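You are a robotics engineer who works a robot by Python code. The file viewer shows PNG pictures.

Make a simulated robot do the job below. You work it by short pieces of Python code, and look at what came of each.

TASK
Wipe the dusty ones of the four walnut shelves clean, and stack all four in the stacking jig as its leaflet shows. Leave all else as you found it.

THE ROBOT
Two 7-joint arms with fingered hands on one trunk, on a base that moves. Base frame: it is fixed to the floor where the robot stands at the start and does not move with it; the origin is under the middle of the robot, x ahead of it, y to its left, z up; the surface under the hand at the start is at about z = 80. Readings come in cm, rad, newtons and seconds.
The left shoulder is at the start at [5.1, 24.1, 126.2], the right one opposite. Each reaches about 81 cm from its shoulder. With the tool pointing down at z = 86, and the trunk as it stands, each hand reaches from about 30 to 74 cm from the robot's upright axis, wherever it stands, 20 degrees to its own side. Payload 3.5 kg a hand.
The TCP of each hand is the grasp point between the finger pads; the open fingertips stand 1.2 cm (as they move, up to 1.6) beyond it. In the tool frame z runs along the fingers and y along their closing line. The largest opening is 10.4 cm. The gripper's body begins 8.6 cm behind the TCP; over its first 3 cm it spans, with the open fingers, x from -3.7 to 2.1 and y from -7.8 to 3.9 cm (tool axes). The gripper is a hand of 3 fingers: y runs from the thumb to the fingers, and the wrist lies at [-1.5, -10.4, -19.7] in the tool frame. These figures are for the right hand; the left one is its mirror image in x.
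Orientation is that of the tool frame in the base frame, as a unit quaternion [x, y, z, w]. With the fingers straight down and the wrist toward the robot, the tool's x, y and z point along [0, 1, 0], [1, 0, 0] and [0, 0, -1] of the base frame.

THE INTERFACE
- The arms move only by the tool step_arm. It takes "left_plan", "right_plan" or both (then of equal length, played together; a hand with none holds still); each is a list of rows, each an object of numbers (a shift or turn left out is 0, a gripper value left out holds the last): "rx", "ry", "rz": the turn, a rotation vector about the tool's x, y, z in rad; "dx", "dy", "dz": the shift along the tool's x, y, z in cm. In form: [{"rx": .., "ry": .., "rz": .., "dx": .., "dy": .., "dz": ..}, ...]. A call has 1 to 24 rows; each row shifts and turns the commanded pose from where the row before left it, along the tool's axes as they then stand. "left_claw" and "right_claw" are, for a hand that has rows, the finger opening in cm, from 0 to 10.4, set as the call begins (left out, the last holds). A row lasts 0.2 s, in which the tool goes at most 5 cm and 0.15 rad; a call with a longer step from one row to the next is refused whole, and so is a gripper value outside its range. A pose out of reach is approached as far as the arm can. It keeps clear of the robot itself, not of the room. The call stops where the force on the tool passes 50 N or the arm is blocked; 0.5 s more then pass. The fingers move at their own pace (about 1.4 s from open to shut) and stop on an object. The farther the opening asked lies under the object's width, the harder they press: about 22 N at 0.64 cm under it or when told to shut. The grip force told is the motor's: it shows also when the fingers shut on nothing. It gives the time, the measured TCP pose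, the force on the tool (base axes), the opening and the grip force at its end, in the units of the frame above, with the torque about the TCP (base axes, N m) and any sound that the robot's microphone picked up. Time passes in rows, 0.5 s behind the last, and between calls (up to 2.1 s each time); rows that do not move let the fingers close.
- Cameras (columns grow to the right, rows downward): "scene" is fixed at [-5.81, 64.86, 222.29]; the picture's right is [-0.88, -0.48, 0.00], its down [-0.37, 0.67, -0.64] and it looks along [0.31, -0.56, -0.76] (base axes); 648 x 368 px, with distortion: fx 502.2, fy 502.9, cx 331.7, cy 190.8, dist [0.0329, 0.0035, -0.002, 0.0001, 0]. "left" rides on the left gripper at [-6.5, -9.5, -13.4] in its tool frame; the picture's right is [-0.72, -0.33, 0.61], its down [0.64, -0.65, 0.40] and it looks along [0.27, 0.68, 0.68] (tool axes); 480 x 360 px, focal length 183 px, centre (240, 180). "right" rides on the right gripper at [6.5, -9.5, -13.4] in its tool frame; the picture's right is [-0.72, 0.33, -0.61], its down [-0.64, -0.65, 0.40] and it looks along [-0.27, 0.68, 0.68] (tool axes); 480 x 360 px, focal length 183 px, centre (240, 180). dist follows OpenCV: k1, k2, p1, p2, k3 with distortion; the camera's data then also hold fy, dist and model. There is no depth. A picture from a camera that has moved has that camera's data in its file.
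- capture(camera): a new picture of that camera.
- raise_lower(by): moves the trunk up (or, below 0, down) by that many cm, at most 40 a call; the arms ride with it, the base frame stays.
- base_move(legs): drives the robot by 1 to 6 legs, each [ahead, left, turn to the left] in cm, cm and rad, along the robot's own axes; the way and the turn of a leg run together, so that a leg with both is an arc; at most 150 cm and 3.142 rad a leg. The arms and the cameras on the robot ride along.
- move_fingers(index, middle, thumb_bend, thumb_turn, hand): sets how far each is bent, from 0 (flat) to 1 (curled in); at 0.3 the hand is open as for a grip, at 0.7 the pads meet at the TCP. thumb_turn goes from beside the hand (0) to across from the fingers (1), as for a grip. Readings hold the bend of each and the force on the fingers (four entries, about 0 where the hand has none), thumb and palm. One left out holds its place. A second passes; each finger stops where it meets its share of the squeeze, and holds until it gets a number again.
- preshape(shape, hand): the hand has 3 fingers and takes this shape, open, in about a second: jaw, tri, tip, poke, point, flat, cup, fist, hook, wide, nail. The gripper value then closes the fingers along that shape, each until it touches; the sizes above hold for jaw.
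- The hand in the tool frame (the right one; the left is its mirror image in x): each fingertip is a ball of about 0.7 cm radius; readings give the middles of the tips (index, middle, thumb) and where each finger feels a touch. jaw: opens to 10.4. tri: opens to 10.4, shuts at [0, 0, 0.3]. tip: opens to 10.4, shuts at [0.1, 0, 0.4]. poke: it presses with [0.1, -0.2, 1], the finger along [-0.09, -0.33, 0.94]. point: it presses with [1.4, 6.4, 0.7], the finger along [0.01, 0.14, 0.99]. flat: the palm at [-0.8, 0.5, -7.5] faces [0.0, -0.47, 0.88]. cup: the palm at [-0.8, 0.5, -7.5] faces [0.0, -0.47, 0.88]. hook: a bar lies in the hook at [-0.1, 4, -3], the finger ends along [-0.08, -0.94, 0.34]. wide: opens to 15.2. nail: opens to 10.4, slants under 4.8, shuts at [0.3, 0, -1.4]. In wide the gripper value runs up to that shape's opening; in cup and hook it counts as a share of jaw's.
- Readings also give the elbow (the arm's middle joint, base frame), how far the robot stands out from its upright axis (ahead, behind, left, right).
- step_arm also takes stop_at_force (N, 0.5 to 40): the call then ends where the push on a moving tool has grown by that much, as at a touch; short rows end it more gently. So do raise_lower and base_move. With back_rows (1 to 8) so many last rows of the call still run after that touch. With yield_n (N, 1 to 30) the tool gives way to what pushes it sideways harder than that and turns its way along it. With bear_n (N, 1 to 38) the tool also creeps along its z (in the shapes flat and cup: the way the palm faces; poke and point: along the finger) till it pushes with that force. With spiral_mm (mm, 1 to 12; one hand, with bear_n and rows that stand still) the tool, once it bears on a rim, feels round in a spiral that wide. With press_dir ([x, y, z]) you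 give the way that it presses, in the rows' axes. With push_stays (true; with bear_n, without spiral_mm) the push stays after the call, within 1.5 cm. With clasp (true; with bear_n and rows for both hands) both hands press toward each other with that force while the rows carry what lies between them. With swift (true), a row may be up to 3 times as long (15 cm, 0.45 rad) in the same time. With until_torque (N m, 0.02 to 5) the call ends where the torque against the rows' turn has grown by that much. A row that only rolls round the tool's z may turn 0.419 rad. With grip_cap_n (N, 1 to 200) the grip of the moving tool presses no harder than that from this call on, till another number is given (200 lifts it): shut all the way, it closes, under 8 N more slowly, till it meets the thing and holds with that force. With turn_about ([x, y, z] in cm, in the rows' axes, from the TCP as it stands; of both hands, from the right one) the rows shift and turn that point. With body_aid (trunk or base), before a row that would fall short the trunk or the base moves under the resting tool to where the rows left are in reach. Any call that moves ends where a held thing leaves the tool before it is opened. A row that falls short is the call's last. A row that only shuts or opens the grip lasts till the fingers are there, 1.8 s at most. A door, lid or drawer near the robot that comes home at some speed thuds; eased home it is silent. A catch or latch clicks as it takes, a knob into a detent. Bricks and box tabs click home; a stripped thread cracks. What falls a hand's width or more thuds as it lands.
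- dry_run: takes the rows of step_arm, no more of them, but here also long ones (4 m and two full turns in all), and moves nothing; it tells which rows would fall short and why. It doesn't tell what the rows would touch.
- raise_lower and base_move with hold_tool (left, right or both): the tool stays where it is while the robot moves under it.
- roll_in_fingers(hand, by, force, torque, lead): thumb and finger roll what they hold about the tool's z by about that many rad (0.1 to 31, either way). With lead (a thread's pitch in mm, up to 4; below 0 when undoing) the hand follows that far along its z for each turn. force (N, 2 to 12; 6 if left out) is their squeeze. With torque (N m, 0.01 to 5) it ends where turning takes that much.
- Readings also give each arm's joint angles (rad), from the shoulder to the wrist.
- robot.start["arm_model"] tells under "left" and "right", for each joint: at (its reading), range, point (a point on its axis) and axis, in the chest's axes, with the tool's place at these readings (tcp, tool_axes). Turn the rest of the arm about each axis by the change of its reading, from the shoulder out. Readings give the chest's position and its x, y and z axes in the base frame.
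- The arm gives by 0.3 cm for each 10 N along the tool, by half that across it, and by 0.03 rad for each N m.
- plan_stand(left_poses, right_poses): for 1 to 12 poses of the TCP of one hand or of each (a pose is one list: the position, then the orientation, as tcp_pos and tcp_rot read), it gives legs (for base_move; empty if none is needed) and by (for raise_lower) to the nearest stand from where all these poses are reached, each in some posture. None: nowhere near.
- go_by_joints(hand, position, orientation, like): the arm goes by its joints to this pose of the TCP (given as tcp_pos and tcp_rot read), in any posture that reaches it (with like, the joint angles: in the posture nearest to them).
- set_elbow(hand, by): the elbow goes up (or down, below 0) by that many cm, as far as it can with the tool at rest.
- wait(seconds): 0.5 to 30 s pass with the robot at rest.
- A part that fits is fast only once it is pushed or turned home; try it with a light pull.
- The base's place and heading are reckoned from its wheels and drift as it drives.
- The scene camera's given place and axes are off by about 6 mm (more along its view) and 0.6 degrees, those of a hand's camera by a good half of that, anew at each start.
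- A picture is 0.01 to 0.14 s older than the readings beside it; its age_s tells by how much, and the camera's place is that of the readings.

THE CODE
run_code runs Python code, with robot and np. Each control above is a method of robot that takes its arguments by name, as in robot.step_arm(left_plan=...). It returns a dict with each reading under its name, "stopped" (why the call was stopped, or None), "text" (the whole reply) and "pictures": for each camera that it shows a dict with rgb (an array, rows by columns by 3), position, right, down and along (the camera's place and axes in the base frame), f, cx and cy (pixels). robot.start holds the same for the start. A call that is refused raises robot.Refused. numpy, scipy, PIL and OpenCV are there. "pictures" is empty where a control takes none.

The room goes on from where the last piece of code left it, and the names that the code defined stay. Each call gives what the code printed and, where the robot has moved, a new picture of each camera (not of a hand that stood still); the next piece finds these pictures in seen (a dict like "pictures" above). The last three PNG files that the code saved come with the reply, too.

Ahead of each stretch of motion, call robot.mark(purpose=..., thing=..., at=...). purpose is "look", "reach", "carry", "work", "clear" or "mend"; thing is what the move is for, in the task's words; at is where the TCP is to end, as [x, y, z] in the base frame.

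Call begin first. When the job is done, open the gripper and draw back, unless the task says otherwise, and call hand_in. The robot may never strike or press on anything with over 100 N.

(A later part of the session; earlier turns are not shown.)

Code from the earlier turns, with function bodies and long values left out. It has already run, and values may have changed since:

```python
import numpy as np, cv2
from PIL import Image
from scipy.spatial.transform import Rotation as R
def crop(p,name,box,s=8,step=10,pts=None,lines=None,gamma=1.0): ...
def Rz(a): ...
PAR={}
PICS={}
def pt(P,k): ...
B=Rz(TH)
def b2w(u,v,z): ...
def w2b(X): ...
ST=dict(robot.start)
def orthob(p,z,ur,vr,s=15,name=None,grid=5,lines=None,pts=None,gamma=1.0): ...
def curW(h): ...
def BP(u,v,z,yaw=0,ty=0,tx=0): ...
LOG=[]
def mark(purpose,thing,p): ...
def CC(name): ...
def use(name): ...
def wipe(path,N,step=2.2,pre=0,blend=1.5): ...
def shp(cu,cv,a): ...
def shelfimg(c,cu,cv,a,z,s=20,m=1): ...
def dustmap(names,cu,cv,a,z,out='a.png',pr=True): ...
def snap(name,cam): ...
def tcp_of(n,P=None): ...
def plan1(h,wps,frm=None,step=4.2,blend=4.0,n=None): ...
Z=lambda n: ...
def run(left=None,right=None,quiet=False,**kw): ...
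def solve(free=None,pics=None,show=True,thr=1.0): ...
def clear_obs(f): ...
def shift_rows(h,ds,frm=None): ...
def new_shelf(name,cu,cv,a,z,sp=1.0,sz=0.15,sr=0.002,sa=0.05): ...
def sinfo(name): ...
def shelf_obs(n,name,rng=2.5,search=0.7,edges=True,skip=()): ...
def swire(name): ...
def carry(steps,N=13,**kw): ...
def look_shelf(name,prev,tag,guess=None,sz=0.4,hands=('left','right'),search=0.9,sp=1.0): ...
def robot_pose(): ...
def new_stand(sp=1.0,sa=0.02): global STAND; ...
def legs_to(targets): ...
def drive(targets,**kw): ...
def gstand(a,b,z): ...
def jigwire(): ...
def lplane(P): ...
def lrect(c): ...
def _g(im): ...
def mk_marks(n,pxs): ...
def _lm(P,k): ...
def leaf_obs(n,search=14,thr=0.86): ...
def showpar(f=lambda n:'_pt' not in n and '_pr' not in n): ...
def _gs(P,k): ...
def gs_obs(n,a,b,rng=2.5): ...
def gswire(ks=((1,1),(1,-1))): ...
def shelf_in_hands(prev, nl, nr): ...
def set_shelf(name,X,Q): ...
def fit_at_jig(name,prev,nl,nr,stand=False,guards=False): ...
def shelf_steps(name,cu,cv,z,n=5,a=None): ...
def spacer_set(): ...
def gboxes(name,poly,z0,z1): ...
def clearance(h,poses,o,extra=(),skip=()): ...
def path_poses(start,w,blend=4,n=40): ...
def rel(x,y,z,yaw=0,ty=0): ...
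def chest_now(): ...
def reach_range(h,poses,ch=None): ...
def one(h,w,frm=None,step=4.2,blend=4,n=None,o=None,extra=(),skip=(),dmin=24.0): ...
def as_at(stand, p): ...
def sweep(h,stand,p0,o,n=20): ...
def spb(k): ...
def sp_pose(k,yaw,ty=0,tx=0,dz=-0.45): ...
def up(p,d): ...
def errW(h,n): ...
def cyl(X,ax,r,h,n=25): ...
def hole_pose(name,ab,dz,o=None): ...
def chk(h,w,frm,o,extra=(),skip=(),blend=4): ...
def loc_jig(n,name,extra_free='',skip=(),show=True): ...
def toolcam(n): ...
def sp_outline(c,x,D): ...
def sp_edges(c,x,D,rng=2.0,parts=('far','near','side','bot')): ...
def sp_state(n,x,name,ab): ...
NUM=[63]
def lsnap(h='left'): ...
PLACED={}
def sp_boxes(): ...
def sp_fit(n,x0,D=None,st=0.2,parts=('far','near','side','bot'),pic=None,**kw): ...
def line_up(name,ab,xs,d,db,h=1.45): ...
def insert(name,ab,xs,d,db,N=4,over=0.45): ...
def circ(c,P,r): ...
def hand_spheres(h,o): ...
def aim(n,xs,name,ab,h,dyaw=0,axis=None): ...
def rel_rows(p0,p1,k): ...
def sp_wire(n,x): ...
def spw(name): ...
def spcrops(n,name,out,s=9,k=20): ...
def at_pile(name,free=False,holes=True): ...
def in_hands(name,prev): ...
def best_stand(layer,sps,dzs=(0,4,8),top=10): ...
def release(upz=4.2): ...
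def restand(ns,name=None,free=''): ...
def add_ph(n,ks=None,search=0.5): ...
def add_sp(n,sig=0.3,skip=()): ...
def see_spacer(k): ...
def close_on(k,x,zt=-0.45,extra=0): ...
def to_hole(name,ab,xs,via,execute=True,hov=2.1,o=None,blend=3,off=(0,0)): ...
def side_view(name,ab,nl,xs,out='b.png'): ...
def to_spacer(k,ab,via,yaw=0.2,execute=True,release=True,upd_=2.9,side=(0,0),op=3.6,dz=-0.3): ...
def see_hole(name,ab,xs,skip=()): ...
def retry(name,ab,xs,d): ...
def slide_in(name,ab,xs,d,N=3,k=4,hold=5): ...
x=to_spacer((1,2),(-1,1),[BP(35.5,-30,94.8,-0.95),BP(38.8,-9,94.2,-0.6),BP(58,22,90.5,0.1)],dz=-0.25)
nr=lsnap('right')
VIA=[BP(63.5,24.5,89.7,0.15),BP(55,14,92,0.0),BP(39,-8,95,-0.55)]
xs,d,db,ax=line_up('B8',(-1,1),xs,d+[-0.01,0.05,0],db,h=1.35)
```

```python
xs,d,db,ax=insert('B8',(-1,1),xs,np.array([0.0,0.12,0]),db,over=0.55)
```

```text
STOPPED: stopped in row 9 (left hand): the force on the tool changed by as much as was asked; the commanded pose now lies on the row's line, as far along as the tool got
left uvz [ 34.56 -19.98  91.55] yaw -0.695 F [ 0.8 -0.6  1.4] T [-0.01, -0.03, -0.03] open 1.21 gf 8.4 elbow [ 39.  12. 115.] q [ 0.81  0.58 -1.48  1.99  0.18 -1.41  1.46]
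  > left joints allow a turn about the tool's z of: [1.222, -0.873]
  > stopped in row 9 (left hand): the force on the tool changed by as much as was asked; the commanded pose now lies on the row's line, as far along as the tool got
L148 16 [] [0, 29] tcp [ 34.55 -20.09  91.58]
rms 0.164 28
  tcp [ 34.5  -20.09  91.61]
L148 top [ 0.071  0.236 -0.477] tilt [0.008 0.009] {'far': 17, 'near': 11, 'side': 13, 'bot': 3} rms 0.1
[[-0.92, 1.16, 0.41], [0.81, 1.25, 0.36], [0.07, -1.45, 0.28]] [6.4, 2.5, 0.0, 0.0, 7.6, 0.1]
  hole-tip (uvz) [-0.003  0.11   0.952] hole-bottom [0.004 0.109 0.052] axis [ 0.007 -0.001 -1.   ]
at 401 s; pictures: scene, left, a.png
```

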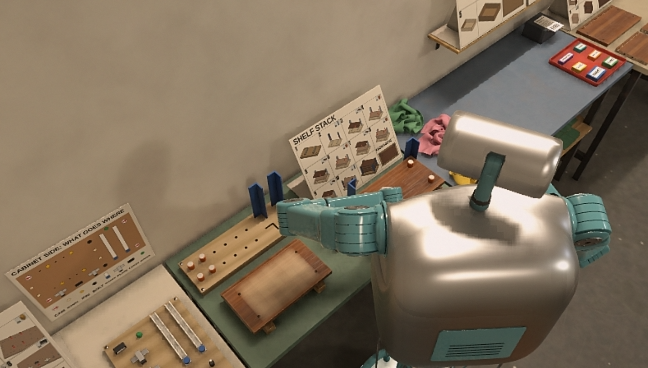

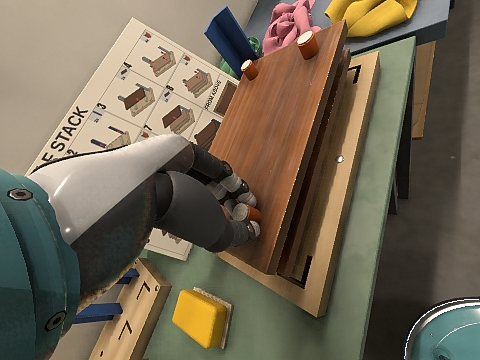

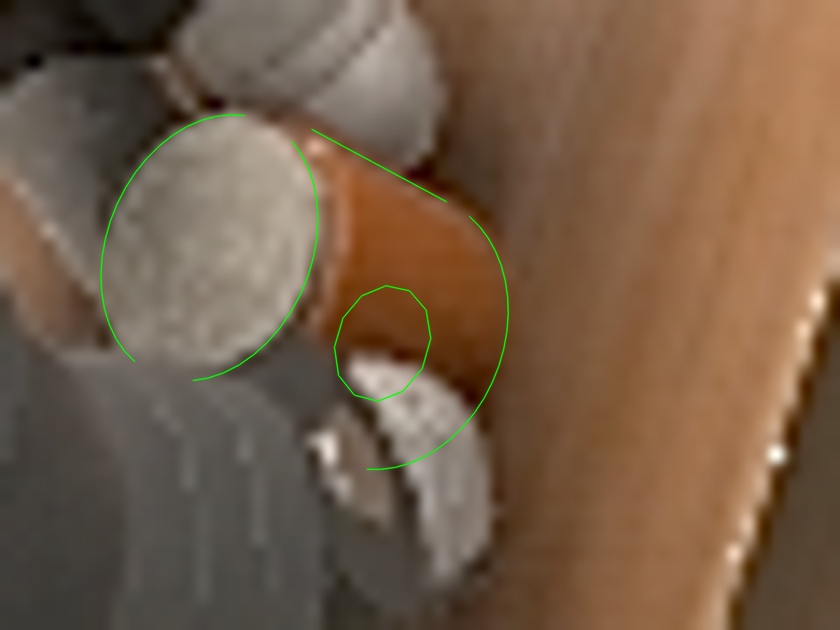

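```python
PLACED[(1,-1,1)]=w2b(pt(PAR,('sf','B8','h',-1,1)))
for r_ in LOG:
    if r_.get('clock',999)<75 and r_.get('left_shape')=='jaw':
        Rm=R.from_quat(r_['left_tcp_rot']).as_matrix();yaw=np.arctan2(*(B.T@Rm)[:2,1][::-1])
        print(r_['clock'],w2b(np.array(r_['left_tcp_pos'])).round(2),round(yaw,3),(B.T@Rm)[:,2].round(3),r_['left_opening'],r_['left_finger_force'],w2b(np.array(r_['left_ft_force'])).round(1),r_['stopped'])
```

```text
2.5 [44.66 -4.99 89.88] 0.204 [ 0.001  0.002 -1.   ] 10.38 0.0 [-0.7 -0.8  0. ] None
4.0 [44.99 -4.93 82.31] 0.204 [ 0.001  0.002 -1.   ] 10.37 0.1 [-0.   0.4  0.7] None
5.5 [44.86 -5.04 82.41] 0.204 [ 0.  0. -1.] 8.56 22.1 [ 0.3 -0.9  2.7] None
7.8 [42.1   7.32 91.85] 0.001 [-0.004 -0.002 -1.   ] 7.27 22.3 [ 0.6  0.  -0.2] None
21.8 [35.24 29.2  91.46] -0.004 [ 0.043 -0.006 -0.999] 6.44 22.0 [-0.2 -1.5  5.2] None
25.2 [33.67  3.74 91.53] 0.0 [ 0.043 -0.002 -0.999] 6.44 22.4 [1.2 0.5 3.6] None
29.8 [36.1   2.95 91.4 ] 0.001 [ 0.042 -0.003 -0.999] 6.41 22.2 [0.5 2.6 4.2] None
31.8 [45.04 -5.23 83.42] 0.205 [ 0.032  0.012 -0.999] 6.41 22.0 [ 0.1 -0.1  0.3] None
38.5 [44.93 -5.15 82.29] 0.204 [ 0.034  0.011 -0.999] 9.78 0.0 [-0.7  0.1 -0.4] None
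47.6 [37.   31.76 95.75] 0.003 [ 0.006 -0.244 -0.97 ] 9.78 0.2 [0.  0.9 0.9] None
52.8 [37.   31.74 95.74] 0.003 [ 0.006 -0.244 -0.97 ] 9.78 0.0 [ 0.2  0.3 -0.5] None
54.7 [37.   31.74 95.75] 0.003 [ 0.006 -0.244 -0.97 ] 9.78 0.0 [0.3 0.2 0.6] None
58.3 [37.   31.75 95.75] 0.003 [ 0.006 -0.244 -0.97 ] 9.78 0.1 [-0.3 -0.   0.5] None
65.3 [37.01 31.74 95.78] 0.003 [ 0.006 -0.244 -0.97 ] 9.78 0.0 [-0.3 -0.2  0.4] None
at 401 s; pictures: none, as the robot has not moved
```

```python
snap('S148','scene');use('S148')
new_shelf('C0',41.4,20.0,-0.005,85.78,sp=0.7,sz=0.05,sr=0.001,sa=0.03)
for s_ in(0.8,0.3):
    print([shelf_obs(n_,'C0',2.5,s_,edges=False) for n_ in('S148','L114')]);solve('C0_',['S148','L114'],show=s_<0.5)
print(sinfo('C0'))
if 'S107' not in PICS: use('S107')
dustmap(['S107'],*sinfo('C0'))
```

```text
[[(-1, -1, np.float64(0.4), np.float64(0.03)), (-1, 1, np.float64(0.38), np.float64(0.03)), (1, -1, np.float64(0.4), np.float64(0.03)), (1, 1, np.float64(0.41), np.float64(0.02))], [(-1, -1, np.float64(0.43), np.float64(0.02)), (1, -1, np.float64(0.43), np.float64(0.03)), (1, 1, np.float64(0.42), np.float64(0.03))]]
[[(-1, -1, np.float64(0.4), np.float64(0.03)), (-1, 1, np.float64(0.38), np.float64(0.03)), (1, -1, np.float64(0.4), np.float64(0.03)), (1, 1, np.float64(0.41), np.float64(0.02))], [(-1, -1, np.float64(0.43), np.float64(0.02)), (1, -1, np.float64(0.43), np.float64(0.03)), (1, 1, np.float64(0.42), np.float64(0.03))]]
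rms 0.145 44
[np.float64(41.44), np.float64(20.04), np.float64(-0.0074), np.float64(85.8)]
S107
[[38 37 40 43 43 43 44 46 45 45 46 46 44 36 41]
 [38 34 47 51 52 53 53 54 53 53 53 54 51 35 39]
 [36 34 49 53 54 54 55 55 54 54 55 55 53 40 43]
 [38 39 52 54 55 55 55 56 55 55 56 56 55 43 44]
 [40 42 53 55 55 55 56 56 56 56 56 57 56 44 47]
 [41 41 54 56 55 55 56 56 56 56 57 57 56 49 50]
 [40 39 52 55 55 55 55 56 56 56 57 56 56 45 47]
 [38 37 44 46 47 48 46 49 49 50 50 50 50 48 47]]
at 401 s; pictures: a.png
```

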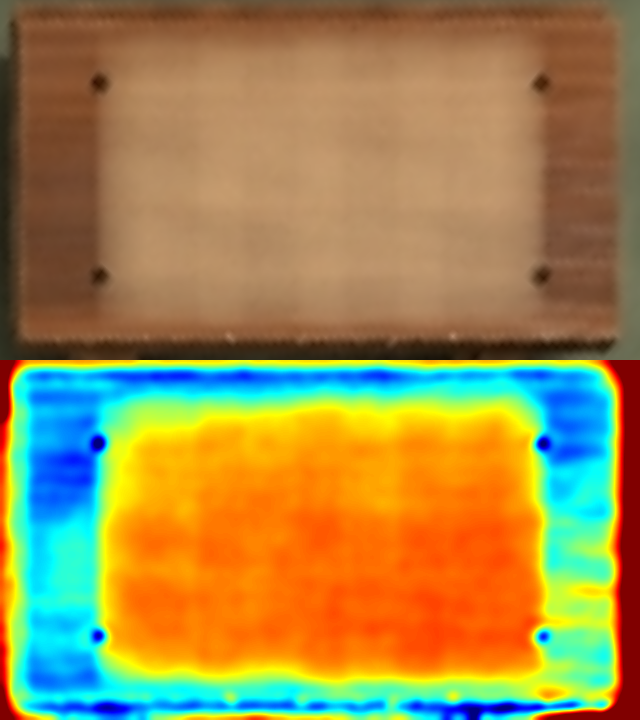

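```python
def spg(u,v,a,z,L=4.5,W=2.75): return [[b2w(*(np.array([u,v,z])+Rz(a)@[x,y,0])) for x,y in[(L,W),(L,-W),(-L,-W),(-L,W),(L,W)]]]
ims=[orthob(CC(n_),83.0,(38,52),(-12,2),s=32,grid=2,lines=spg(44.9,-5.1,0.204,83.0)) for n_ in('L148','L146','S148')]
Image.fromarray(np.hstack(ims)).save('a.png')
ims=[orthob(CC(n_),83.0,(38,52),(-12,2),s=32,grid=2,lines=spg(44.9,-5.1,0.204,83.0)) for n_ in('R0','S0','S107')]
Image.fromarray(np.hstack(ims)).save('b.png')
```

```text
at 401 s; pictures: a.png, b.png
```

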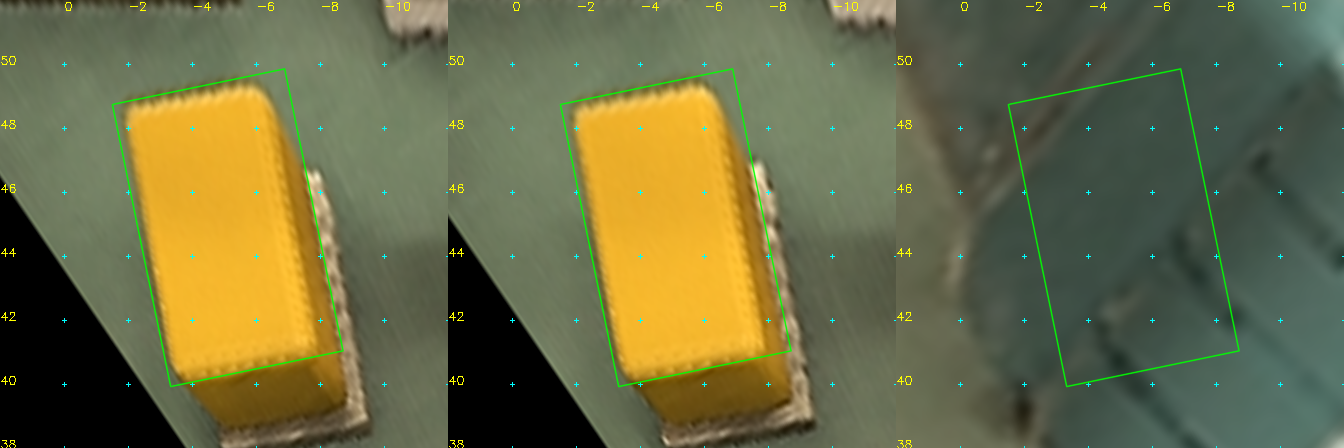

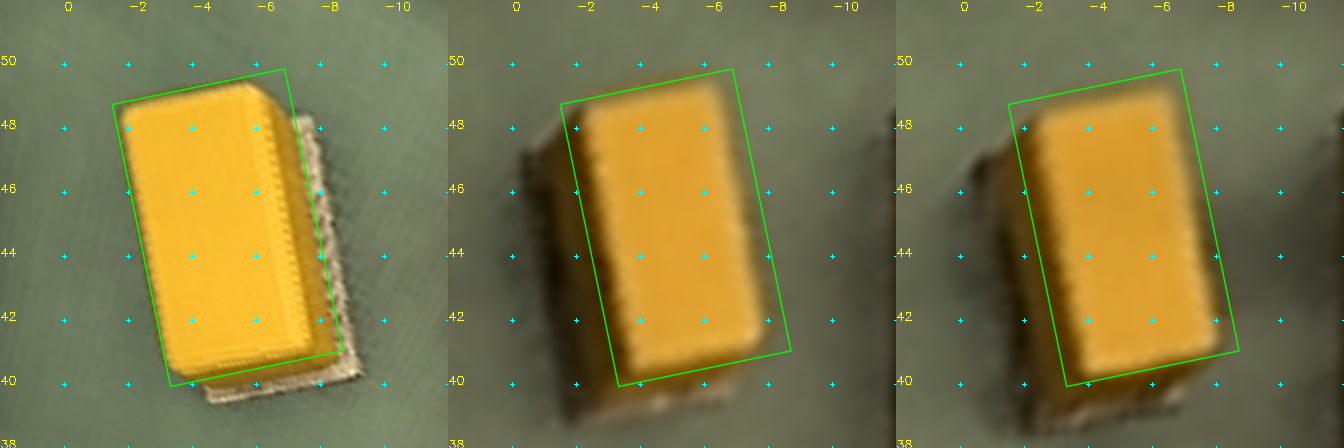

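```python
sp_boxes();p0=curW('left');p1=up(p0,2.9)
GS=BP(44.8,-4.92,82.4,0.204)
w=[BP(36,-14,94.6,-0.45),BP(41.5,-6,91.5,0.1),up(GS,5),up(GS,2.4)]
ps=path_poses(p1,w,3);print(reach_range('left',ps),clearance('left',ps[2:],10.4,skip=('sponge',)),clearance('left',[GS],10.4,skip=('sponge',)))
rows=shift_rows('left',[(0,0,0),(0,0,0.25),(0,0,0.6),(0,0,0.9),(0,0,1.15)])+plan1('left',w,p1,4.0,3)+shift_rows('left',[(0,0,-1.1),(0,0,-0.9),(0,0,-0.4)],frm=GS)
t=robot.dry_run(left_plan=rows)['text'].split('\n')[0];print(len(rows),t)
assert t.startswith('every') and clearance('left',ps[2:],10.4,skip=('sponge',))[0]>1.0
mark('reach','sponge',GS);run(left=rows,left_claw=10.4,grip_cap_n=200)
n=lsnap();crop(CC(n),'a.png',(160,120,360,330),s=4,step=0,lines=spg(44.8,-4.92,0.204,83.2,4.3,2.3));print(ST['left_fingertips'],ST['left_finger forces'])
```

```text
(np.float64(31.8), np.float64(39.9)) (np.float64(1.01), 'guard110', 13, 1) (np.float64(4.16), 'board', 0, 1)
18 every row is in reach
left uvz [45.08 -4.93 82.44] yaw 0.196 F [ 0.8 -0.1  0.9] T [0.03, 0.03, 0.01] open 9.84 gf 0.0 elbow [ 37.  20. 113.] q [ 0.55  0.73 -1.31  1.74  0.11 -1.52  2.06]
  > left joints allow a turn about the tool's z of: [6.283, -1.745]
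[[-0.92, 5.81, 0.28], [0.89, 5.94, 0.36], [-0.02, -6.0, 0.07]] [0.1, 0.0, 0.0, 0.0, 0.7, 0.0]
at 410 s; pictures: scene, left, a.png
```

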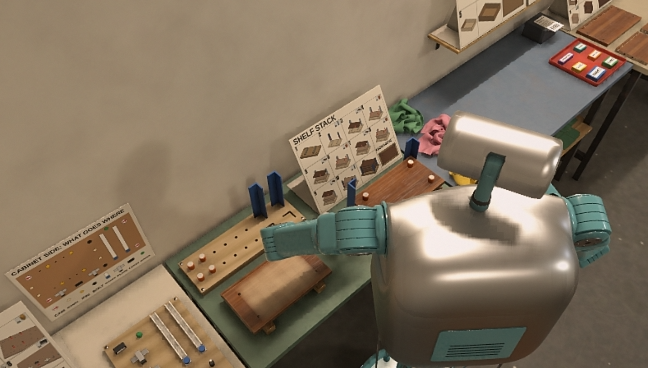

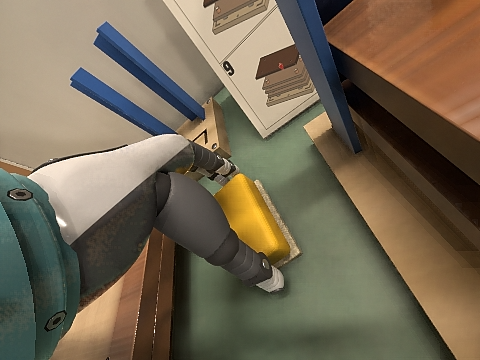

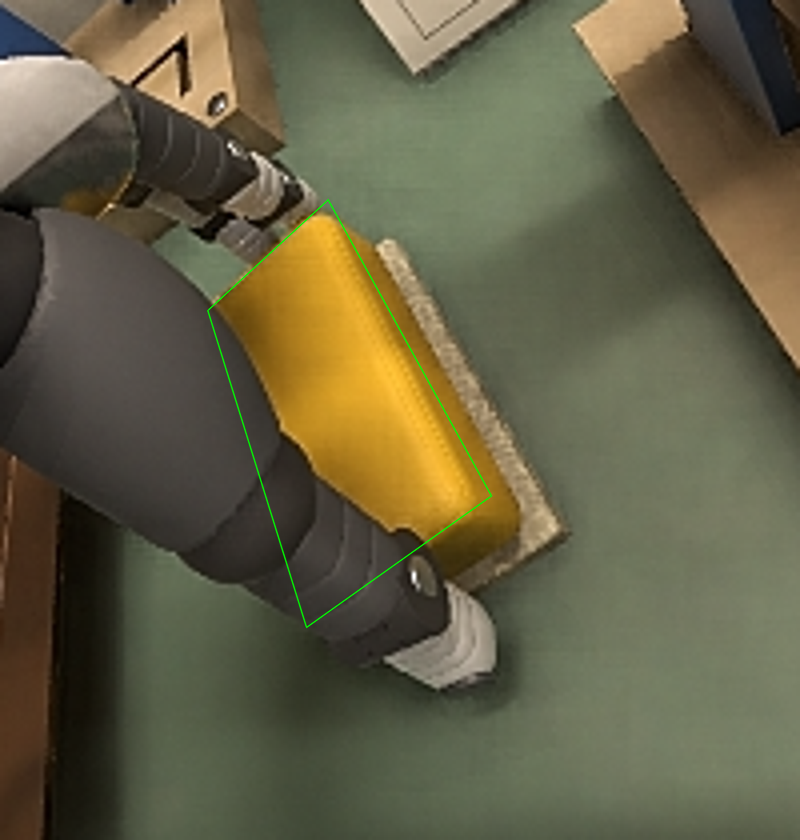

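```python
r=run(left=[dict(dy=-0.15,dz=0.05)]+Z(5),left_claw=0)
cu,cv,a3,z3=sinfo('C0');S3=shp(cu,cv,a3)
W0=BP(*S3(3.8,-12.4),z3+2.9,a3,0,-0.04)
p0=curW('left');w=[up(p0,4.5),BP(45.2,1,z3+4.6,0.1,0,-0.03),up(W0,1.2),W0]
rows=plan1('left',w,None,3.5,2)
print(len(rows),robot.dry_run(left_plan=rows)['text'].split('\n')[0],reach_range('left',path_poses(p0,w,2)),reach_range('left',[BP(*S3(du,dv),z3+2.4,a3,0,-0.04) for du in(-3.8,3.8) for dv in np.linspace(-12.6,12.6,7)]))
mark('carry','sponge',W0);run(left=rows)
n=lsnap();add_sp(n);print(shelf_obs(n,'C0',2.5,0.5,edges=False));solve(n+'_p',[n]);print(w2b(tcp_of(n)[0]),ST['left_fingertips'])
crop(CC(n),'a.png',(160,120,360,330),s=4,step=0,lines=swire('C0'))
```

```text
left uvz [44.81 -5.1  82.33] yaw 0.196 F [-0.6 -0.2  1.2] T [0.02, 0.07, -0.01] open 8.13 gf 22.2 elbow [ 37.  20. 113.] q [ 0.55  0.73 -1.31  1.74  0.11 -1.52  2.06]
  > left joints allow a turn about the tool's z of: [6.283, -1.745]
7 every row is in reach (np.float64(31.2), np.float64(41.7)) (np.float64(28.6), np.float64(38.2))
left uvz [45.24  7.73 88.83] yaw -0.003 F [-0.1  0.6  0.3] T [0.03, -0.01, 0.0] open 6.71 gf 22.1 elbow [ 37.  32. 124.] q [ 0.42  1.27 -1.34  2.18  0.   -1.31  2.06]
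  > left joints allow a turn about the tool's z of: [1.222, -1.571]
L150 [] []
[(-1, -1, np.float64(0.44), np.float64(0.01)), (1, 1, np.float64(0.42), np.float64(0.03))]
rms 0.054 2
[45.24421634  7.60039641 88.80160462] [[-0.73, 3.43, 0.4], [0.83, 3.44, 0.31], [-0.01, -4.29, 0.46]]
at 413 s; pictures: scene, left, a.png
```

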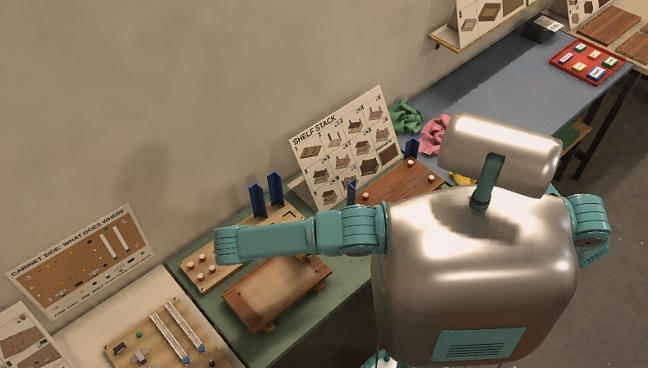

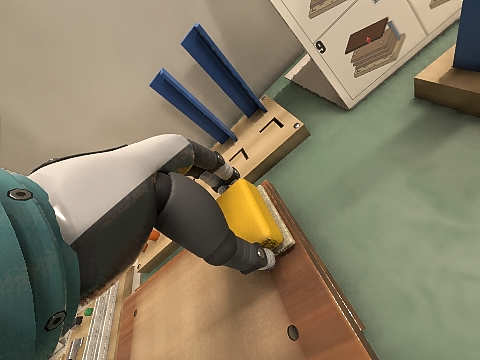

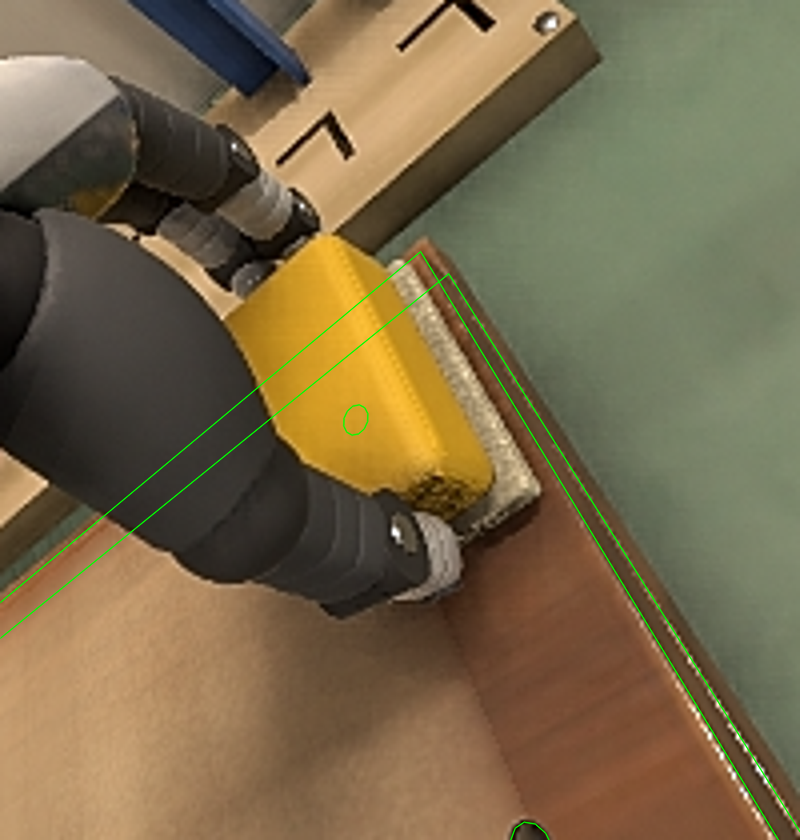

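```python
c=toolcam(n)
def bp_tool(c,px,z):
    d=np.array(c['along'])+(px[0]-c['cx'])/c['f']*np.array(c['right'])+(px[1]-c['cy'])/c['f']*np.array(c['down']);return c['position']+d*(z-c['position'][2])/d[2]
pc=[bp_tool(c,p,2.0) for p in[(259.5,185),(295.3,243)]];print(np.round(pc,2))
yc=(pc[0][1]+pc[1][1])/2;hl=abs(pc[0][1]-pc[1][1])/2;print(yc,hl)
LANE=7.4-hl;off=-yc-0.09;print(LANE,off)
mark('work','shelf',BP(*S3(off+LANE,-12.6),z3+2.4))
run(left=[dict(dz=0.3),dict(dz=0.2)]+Z(2),bear_n=4.5)
wipe([S3(off+LANE,12.6)],5,step=1.9);wipe([S3(off+LANE,-12.6)],5,step=1.9)
n=lsnap();add_sp(n);new_shelf('C1',*sinfo('C0'),sp=0.5,sz=0.02,sr=0.001,sa=0.02);print(shelf_obs(n,'C1',2.5,0.8,edges=False));snap('S151','scene');use('S151');print(shelf_obs('S151','C1',2.5,0.8,edges=False))
solve(n+'_p|C1_',[n,'S151']);print(sinfo('C1'))
dustmap(['S151',n],*sinfo('C1'))
```

```text
[[-2.21  3.3   2.  ]
 [-2.32 -3.94  2.  ]]
-0.3237380066495237 3.6189729755484907
3.7810270244515096 0.23373800664952368
left uvz [45.33  7.8  88.34] yaw -0.0 F [ 0.3 -0.1  5.2] T [0.07, 0.16, 0.04] open 6.67 gf 22.0 elbow [ 37.  32. 123.] q [ 0.41  1.26 -1.34  2.16  0.   -1.3   2.06]
  > left joints allow a turn about the tool's z of: [1.222, -1.571]
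left uvz [45.78 32.29 88.35] yaw 0.002 F [-0.5 -2.5  5.3] T [0.04, 0.11, 0.08] open 6.64 gf 22.2 elbow [ 35.  37. 135.] q [ 0.11  1.71 -1.57  1.92 -0.67 -0.78  2.86]
  > left joints allow a turn about the tool's z of: [0.349, -1.571]
left uvz [45.07  7.75 88.34] yaw 0.002 F [-0.8  1.   2.4] T [0.02, -0.08, 0.03] open 5.95 gf 22.2 elbow [ 37.  32. 123.] q [ 0.35  1.25 -1.28  2.17 -0.02 -1.32  2.05]
  > left joints allow a turn about the tool's z of: [1.222, -1.571]
L151 [] []
[(-1, -1, np.float64(0.44), np.float64(0.01)), (1, 1, np.float64(0.4), np.float64(0.03))]
[(-1, -1, np.float64(0.4), np.float64(0.04)), (1, 1, np.float64(0.39), np.float64(0.03))]
rms 0.067 4
[np.float64(41.48), np.float64(20.02), np.float64(-0.0047), np.float64(85.8)]
S151
[[ 38  36  34  34  34  34  35  36  37  53  99 116 118 120 119]
 [ 38  34  33  34  35  36  35  36  38  36  41  83 114 118 117]
 [ 36  34  37  38  38  36  37  37  37  36  35  31  64 101 115]
 [ 38  39  44  46  47  47  46  48  46  47  46  41  38  49 101]
 [ 41  42  52  54  54  54  54  55  54  52  51  48  45  41  55]
 [ 41  42  53  55  55  55  55  55  54  52  51  52  53  48  51]
 [ 39  38  49  51  52  53  53  53  53  51  51  53  53  45  47]
 [ 36  35  39  42  43  42  43  45  43  43  44  45  47  47  47]]
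L151
[[ 44  43  40  38  39  39  39  41  67  86  86  47  16  19  36]
 [ 44  41  39  39  39  39  39  39  42  72  85  59  18  19  37]
 [ 43  40  42  43  42  39  39  40  40  41  70  80  36  21  37]
 [ 46  47  50  50  49  49  48  49  47  47  49  64  83  51  47]
 [100  51  55  56  56  56  56  57  55  55  54  53  52  50  43]
 [100 100 100 100  57  57  57  58  57  56  56  56  54  45  44]
 [100 100 100 100 100 100 100 100  57  56  56  55  54  44  44]
 [100 100 100 100 100 100 100 100 100 100 100 100  51  43  41]]
at 421 s; pictures: scene, left, a.png
```

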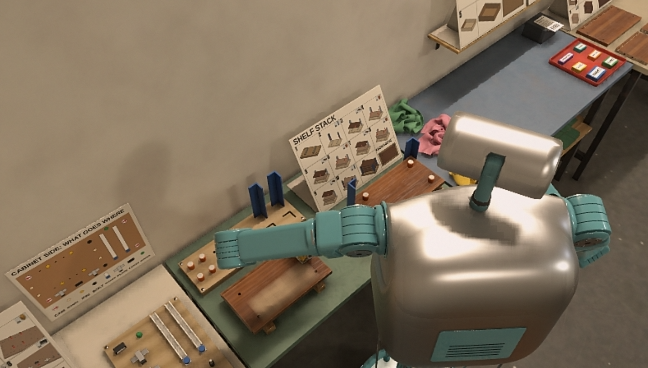

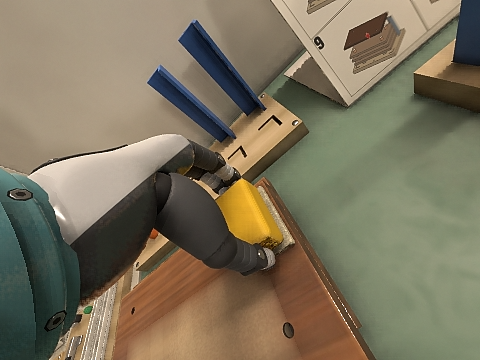

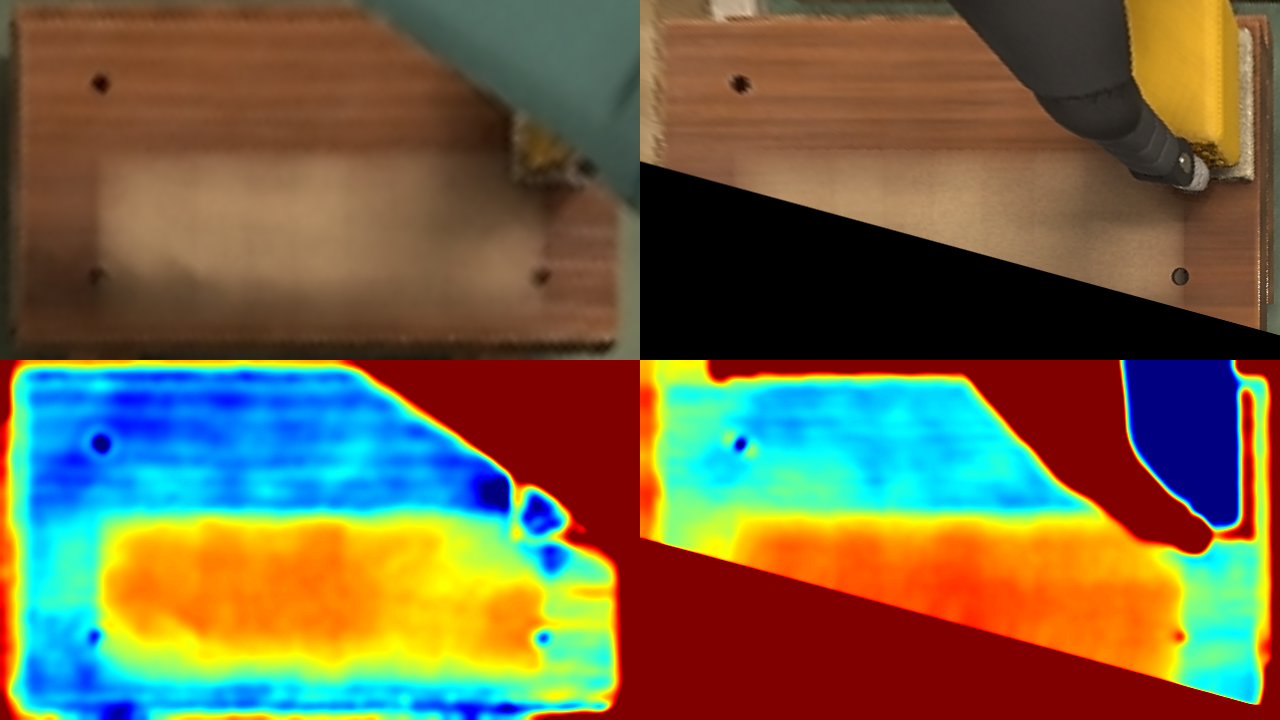

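```python
mark('work','shelf',BP(*S3(-0.1,-12.6),z3+2.4))
wipe([S3(-0.1,-12.6)],2.5,step=1.6)
wipe([S3(-0.1,12.6)],5,step=1.9);wipe([S3(-0.1,-12.6)],5,step=1.9)
def dustlook(name):
    n=lsnap();s='S%d'%NUM[0];snap(s,'scene');use(s);new_shelf(name,*sinfo(name),sp=0.5,sz=0.02,sr=0.001,sa=0.02)
    clear_obs(lambda o:o[1][:2]==('sf',name))
    print([len(shelf_obs(k,name,2.5,0.8,edges=False)) for k in(n,s)]);solve(n+'_p|'+name+'_',[n,s]);print(sinfo(name));dustmap([s,n],*sinfo(name))
dustlook('C1')
```

```text
left uvz [41.26  7.22 88.36] yaw -0.002 F [1.6 0.1 2. ] T [0.0, -0.11, 0.03] open 5.88 gf 22.6 elbow [ 36.  32. 121.] q [ 0.3   1.21 -1.3   2.24 -0.1  -1.43  2.09]
  > left joints allow a turn about the tool's z of: [1.222, -1.222]
left uvz [41.59 32.6  88.26] yaw -0.002 F [-1.1 -1.8  5.7] T [-0.03, 0.0, 0.0] open 5.88 gf 22.1 elbow [ 35.  37. 135.] q [-0.05  1.7  -1.55  1.99 -0.74 -0.95  2.92]
  > left joints allow a turn about the tool's z of: [0.524, -1.047]
left uvz [41.08  7.76 88.22] yaw -0.0 F [0.6 2.  4.2] T [0.01, -0.03, -0.01] open 5.85 gf 22.5 elbow [ 36.  33. 121.] q [ 0.24  1.22 -1.24  2.25 -0.1  -1.42  2.08]
  > left joints allow a turn about the tool's z of: [1.222, -1.222]
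[2, 2]
rms 0.034 4
[np.float64(41.47), np.float64(20.04), np.float64(-0.007), np.float64(85.8)]
S152
[[ 38  37  34  34  35  36  42  49  82 112 118 119 120 120 121]
 [ 38  35  33  34  35  35  35  36  42  55  93 114 118 120 119]
 [ 36  33  36  38  38  36  37  38  37  36  43  80 109 116 116]
 [ 38  39  39  40  39  39  37  37  36  40  41  42  69  95 114]
 [ 41  42  41  40  38  38  38  40  40  44  44  34  29  31  87]
 [ 42  41  42  42  43  44  45  43  46  46  43  36  39  33  61]
 [ 40  39  40  41  40  42  42  43  44  43  40  32  32  41  49]
 [ 36  35  37  37  38  39  38  42  41  39  37  36  41  48  47]]
L152
[[ 45  44  40  39  40  40  53  83  86  87  86  44  36  35  41]
 [ 44  42  39  39  39  39  40  62  85  87  87  37  17  19  34]
 [ 42  40  42  43  42  39  40  42  72  86  86  44  17  19  37]
 [ 45  46  45  44  42  42  40  40  43  76  86  55  18  20  38]
 [ 48  50  47  45  43  42  42  42  42  48  75  80  34  21  39]
 [ 50  49  49  47  45  45  46  44  46  46  48  67  84  50  47]
 [100  48  46  46  45  45  44  44  45  46  47  46  48  51  42]
 [100 100 100 100  45  43  40  42  41  42  43  41  40  42  41]]
at 429 s; pictures: scene, left, a.png
```

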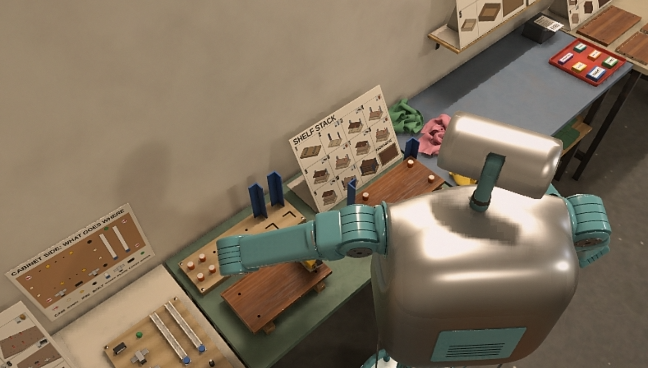

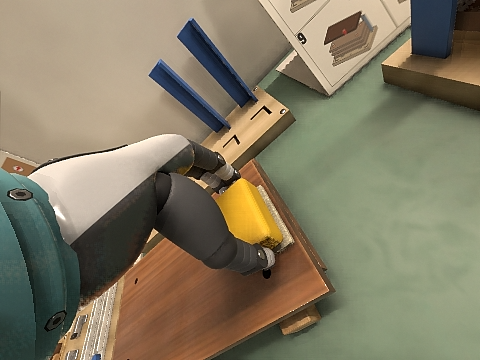

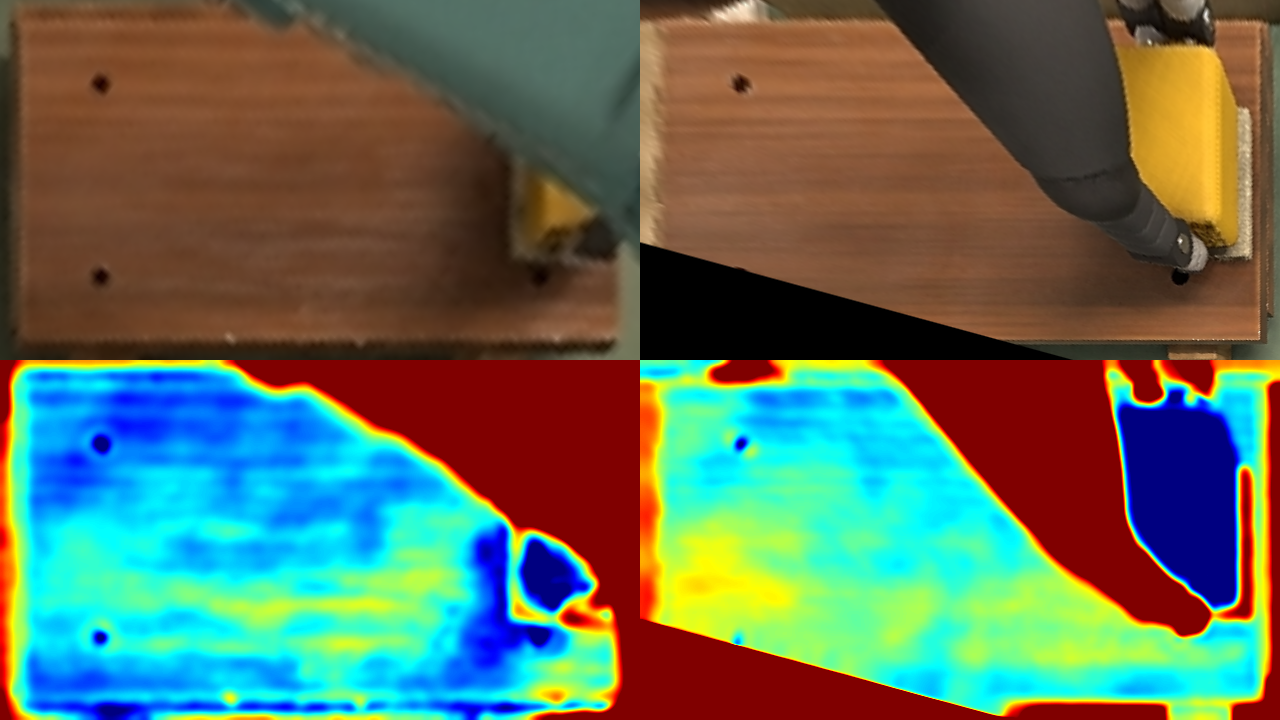

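```python
mark('work','shelf',BP(*S3(-3.3,-12.6),z3+2.4))
wipe([S3(-3.3,-12.6)],2.5,step=1.6)
wipe([S3(-3.3,12.6)],5,step=1.9);wipe([S3(-3.3,-12.6)],5,step=1.9)
dustlook('C1')
```

```text
left uvz [38.1   7.38 88.25] yaw -0.002 F [1.2 0.6 2.1] T [0.01, -0.02, 0.03] open 5.85 gf 22.1 elbow [ 35.  32. 120.] q [ 0.19  1.17 -1.27  2.3  -0.18 -1.51  2.09]
  > left joints allow a turn about the tool's z of: [1.396, -1.047]
left uvz [38.38 32.58 88.24] yaw -0.0 F [ 0.1 -2.6  4.6] T [0.02, -0.02, -0.03] open 5.91 gf 22.0 elbow [ 35.  37. 134.] q [-0.18  1.67 -1.51  2.04 -0.77 -1.06  2.93]
  > left joints allow a turn about the tool's z of: [1.047, -0.698]
left uvz [37.8   7.55 88.24] yaw -0.002 F [0.1 2.5 5.7] T [0.04, 0.02, 0.0] open 5.93 gf 21.7 elbow [ 35.  33. 120.] q [ 0.14  1.16 -1.22  2.3  -0.19 -1.51  2.08]
  > left joints allow a turn about the tool's z of: [1.396, -1.047]
[0, 0]
numpy/_core/fromnumeric.py:3860: RuntimeWarning: Mean of empty slice.
  return _methods._mean(a, axis=axis, dtype=dtype,
numpy/_core/_methods.py:144: RuntimeWarning: invalid value encountered in scalar divide
  ret = ret.dtype.type(ret / rcount)
rms nan 0
[np.float64(41.47), np.float64(20.04), np.float64(-0.007), np.float64(85.8)]
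S153
[[ 37  35  35  46  76 112 113 112 118 120 123 123 124 124 124]
 [ 35  33  33  34  38  52  67  81  98 111 117 120 122 124 123]
 [ 33  36  38  38  36  37  37  47  74  88  97 112 117 119 118]
 [ 39  39  39  39  39  37  36  36  41  56  97 110 112 115 115]
 [ 41  41  40  37  38  38  39  39  42  45  48  85 121 116 113]
 [ 40  41  42  42  43  44  42  45  47  47  47  42  63 103 126]
 [ 39  39  40  40  41  42  42  44  44  44  44  38  31  25  90]
 [ 36  37  37  38  39  37  40  41  39  42  39  34  36  40  73]]
L153
[[79 64 42 39 38 60 83 86 88 87 71 61 68 64 42]
 [44 42 40 38 37 41 71 84 87 87 86 50 66 68 39]
 [41 42 43 42 39 40 44 79 85 87 87 41 24 24 37]
 [46 46 45 43 42 41 40 49 83 86 87 48 17 19 29]
 [49 47 45 43 42 42 42 42 55 85 87 56 17 19 36]
 [50 49 48 45 44 46 44 45 47 61 84 74 21 20 36]
 [48 47 47 45 44 44 43 44 45 46 56 79 58 23 36]
 [44 42 42 43 41 39 41 40 40 41 41 46 68 67 54]]
at 437 s; pictures: scene, left, a.png
```

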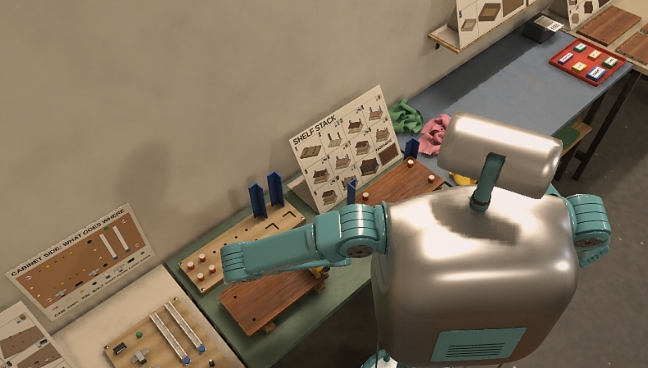

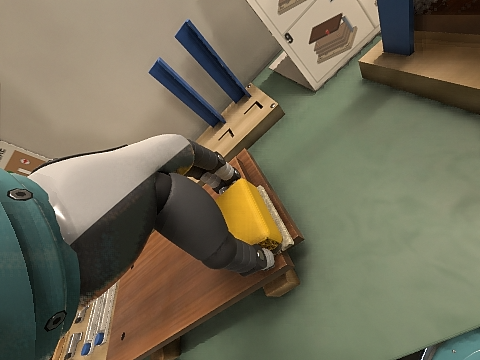

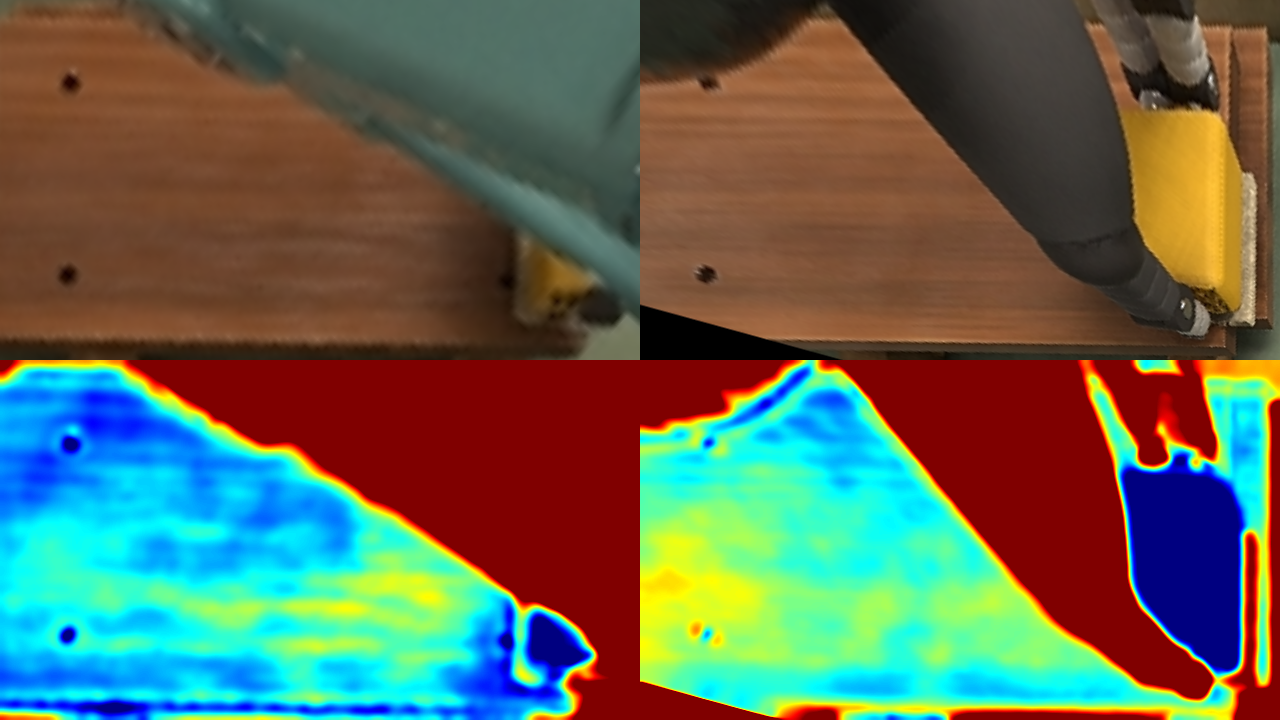

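```python
p0=curW('left');GP=BP(45.0,-4.95,83.15,0.204,0,-0.035)
w=[up(p0,1.6),BP(44,-2.5,89.5,0.17,0,-0.035),up(GP,2.5),GP]
print(clearance('left',path_poses(p0,w,2)[4:],6,skip=('sponge',)))
rows=plan1('left',w,None,3.5,2);print(len(rows),robot.dry_run(left_plan=rows)['text'].split('\n')[0])
mark('carry','sponge',GP);run(left=rows)
run(left=shift_rows('left',[(0,0,-0.25)]*4),stop_at_force=2.5)
n=lsnap();s='S%d'%NUM[0];snap(s,'scene');use(s)
new_shelf('C1',41.5,21.65,-0.005,85.8,sp=0.6,sz=0.02,sr=0.001,sa=0.02);clear_obs(lambda o:o[1][:2]==('sf','C1'))
print(shelf_obs(s,'C1',2.5,0.8,edges=False));solve('C1_',[s]);print(sinfo('C1'));dustmap([s],*sinfo('C1'))
```

```text
(np.float64(2.65), 'pile', 5, 17)
8 every row is in reach
left uvz [45.09 -5.14 82.98] yaw 0.202 F [0.1 0.  0. ] T [-0.02, -0.02, 0.0] open 5.93 gf 22.2 elbow [ 34.  21. 111.] q [ 0.4   0.68 -1.11  1.76 -0.02 -1.56  1.94]
  > left joints allow a turn about the tool's z of: [1.92, -1.571]
STOPPED: stopped in row 4 (left hand): the force on the tool changed by as much as was asked; the commanded pose now lies on the row's line, as far along as the tool got
left uvz [45.04 -5.04 82.36] yaw 0.205 F [0.3 0.4 0.8] T [0.04, -0.01, 0.0] open 5.93 gf 22.2 elbow [ 34.  21. 111.] q [ 0.39  0.68 -1.11  1.73 -0.03 -1.54  1.94]
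  > left joints allow a turn about the tool's z of: [6.283, -1.745]
  > stopped in row 4 (left hand): the force on the tool changed by as much as was asked; the commanded pose now lies on the row's line, as far along as the tool got
[(-1, -1, np.float64(0.4), np.float64(0.03)), (-1, 1, np.float64(0.41), np.float64(0.02)), (1, 1, np.float64(0.39), np.float64(0.02))]
rms 0.056 3
[np.float64(41.4), np.float64(21.61), np.float64(-0.0202), np.float64(85.8)]
S154
[[ 39  37  34  33  35  34  35  36  35  58 114 101  96  96  98]
 [ 38  34  33  33  35  35  35  36  38  77 112  98  98  97  99]
 [ 36  33  36  38  38  36  37  37  42  98 109  97  99  99 100]
 [ 38  39  39  39  39  39  37  37  37  54  76  93  97  98 100]
 [ 41  42  41  39  38  38  38  39  40  43  45  46  49  62  86]
 [ 42  41  42  42  43  43  44  43  46  47  47  49  49  49  51]
 [ 41  39  39  39  38  39  40  40  42  42  44  43  46  46  44]
 [ 38  37  37  37  37  36  36  39  39  39  40  40  40  42  42]]
at 441 s; pictures: scene, left, a.png
```

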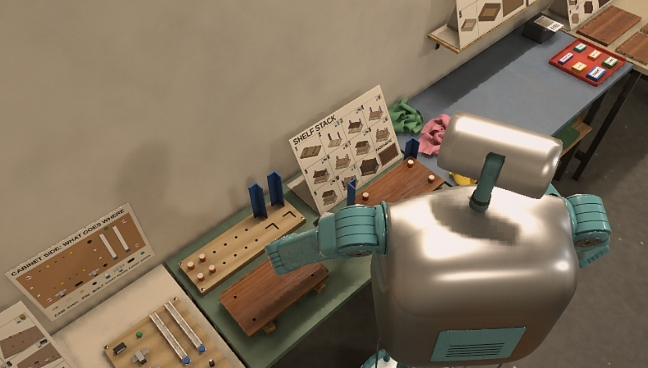

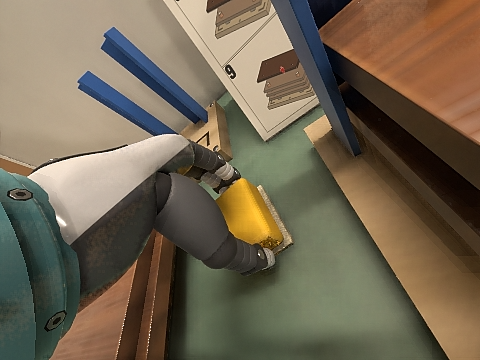

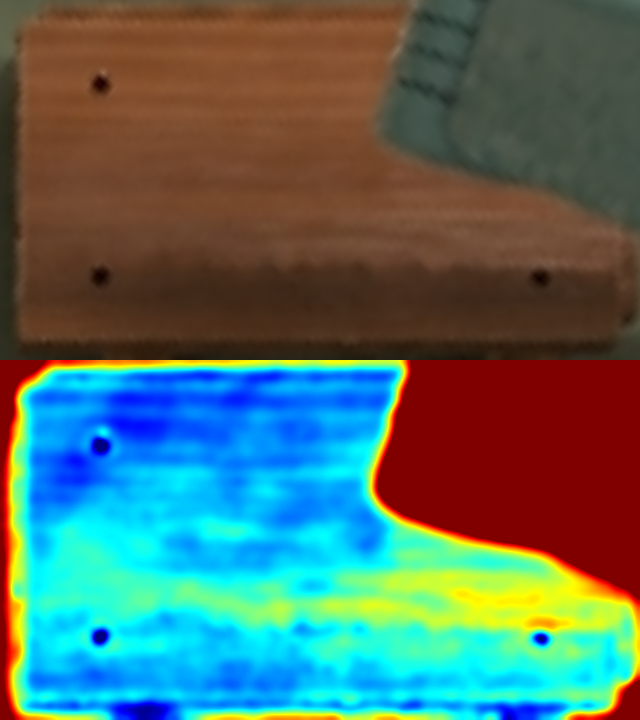

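```python
s_=sinfo('C1')
ims=[shelfimg(CC('L154'),*s_),shelfimg(CC('L153'),*s_),shelfimg(CC('L152'),41.47,20.04,-0.007,85.8),shelfimg(CC('L149'),41.47,20.04,-0.007,85.8)]
Image.fromarray(np.vstack([np.hstack(ims[:2]),np.hstack(ims[2:])])).save('a.png')
```

```text
at 441 s; pictures: a.png
```

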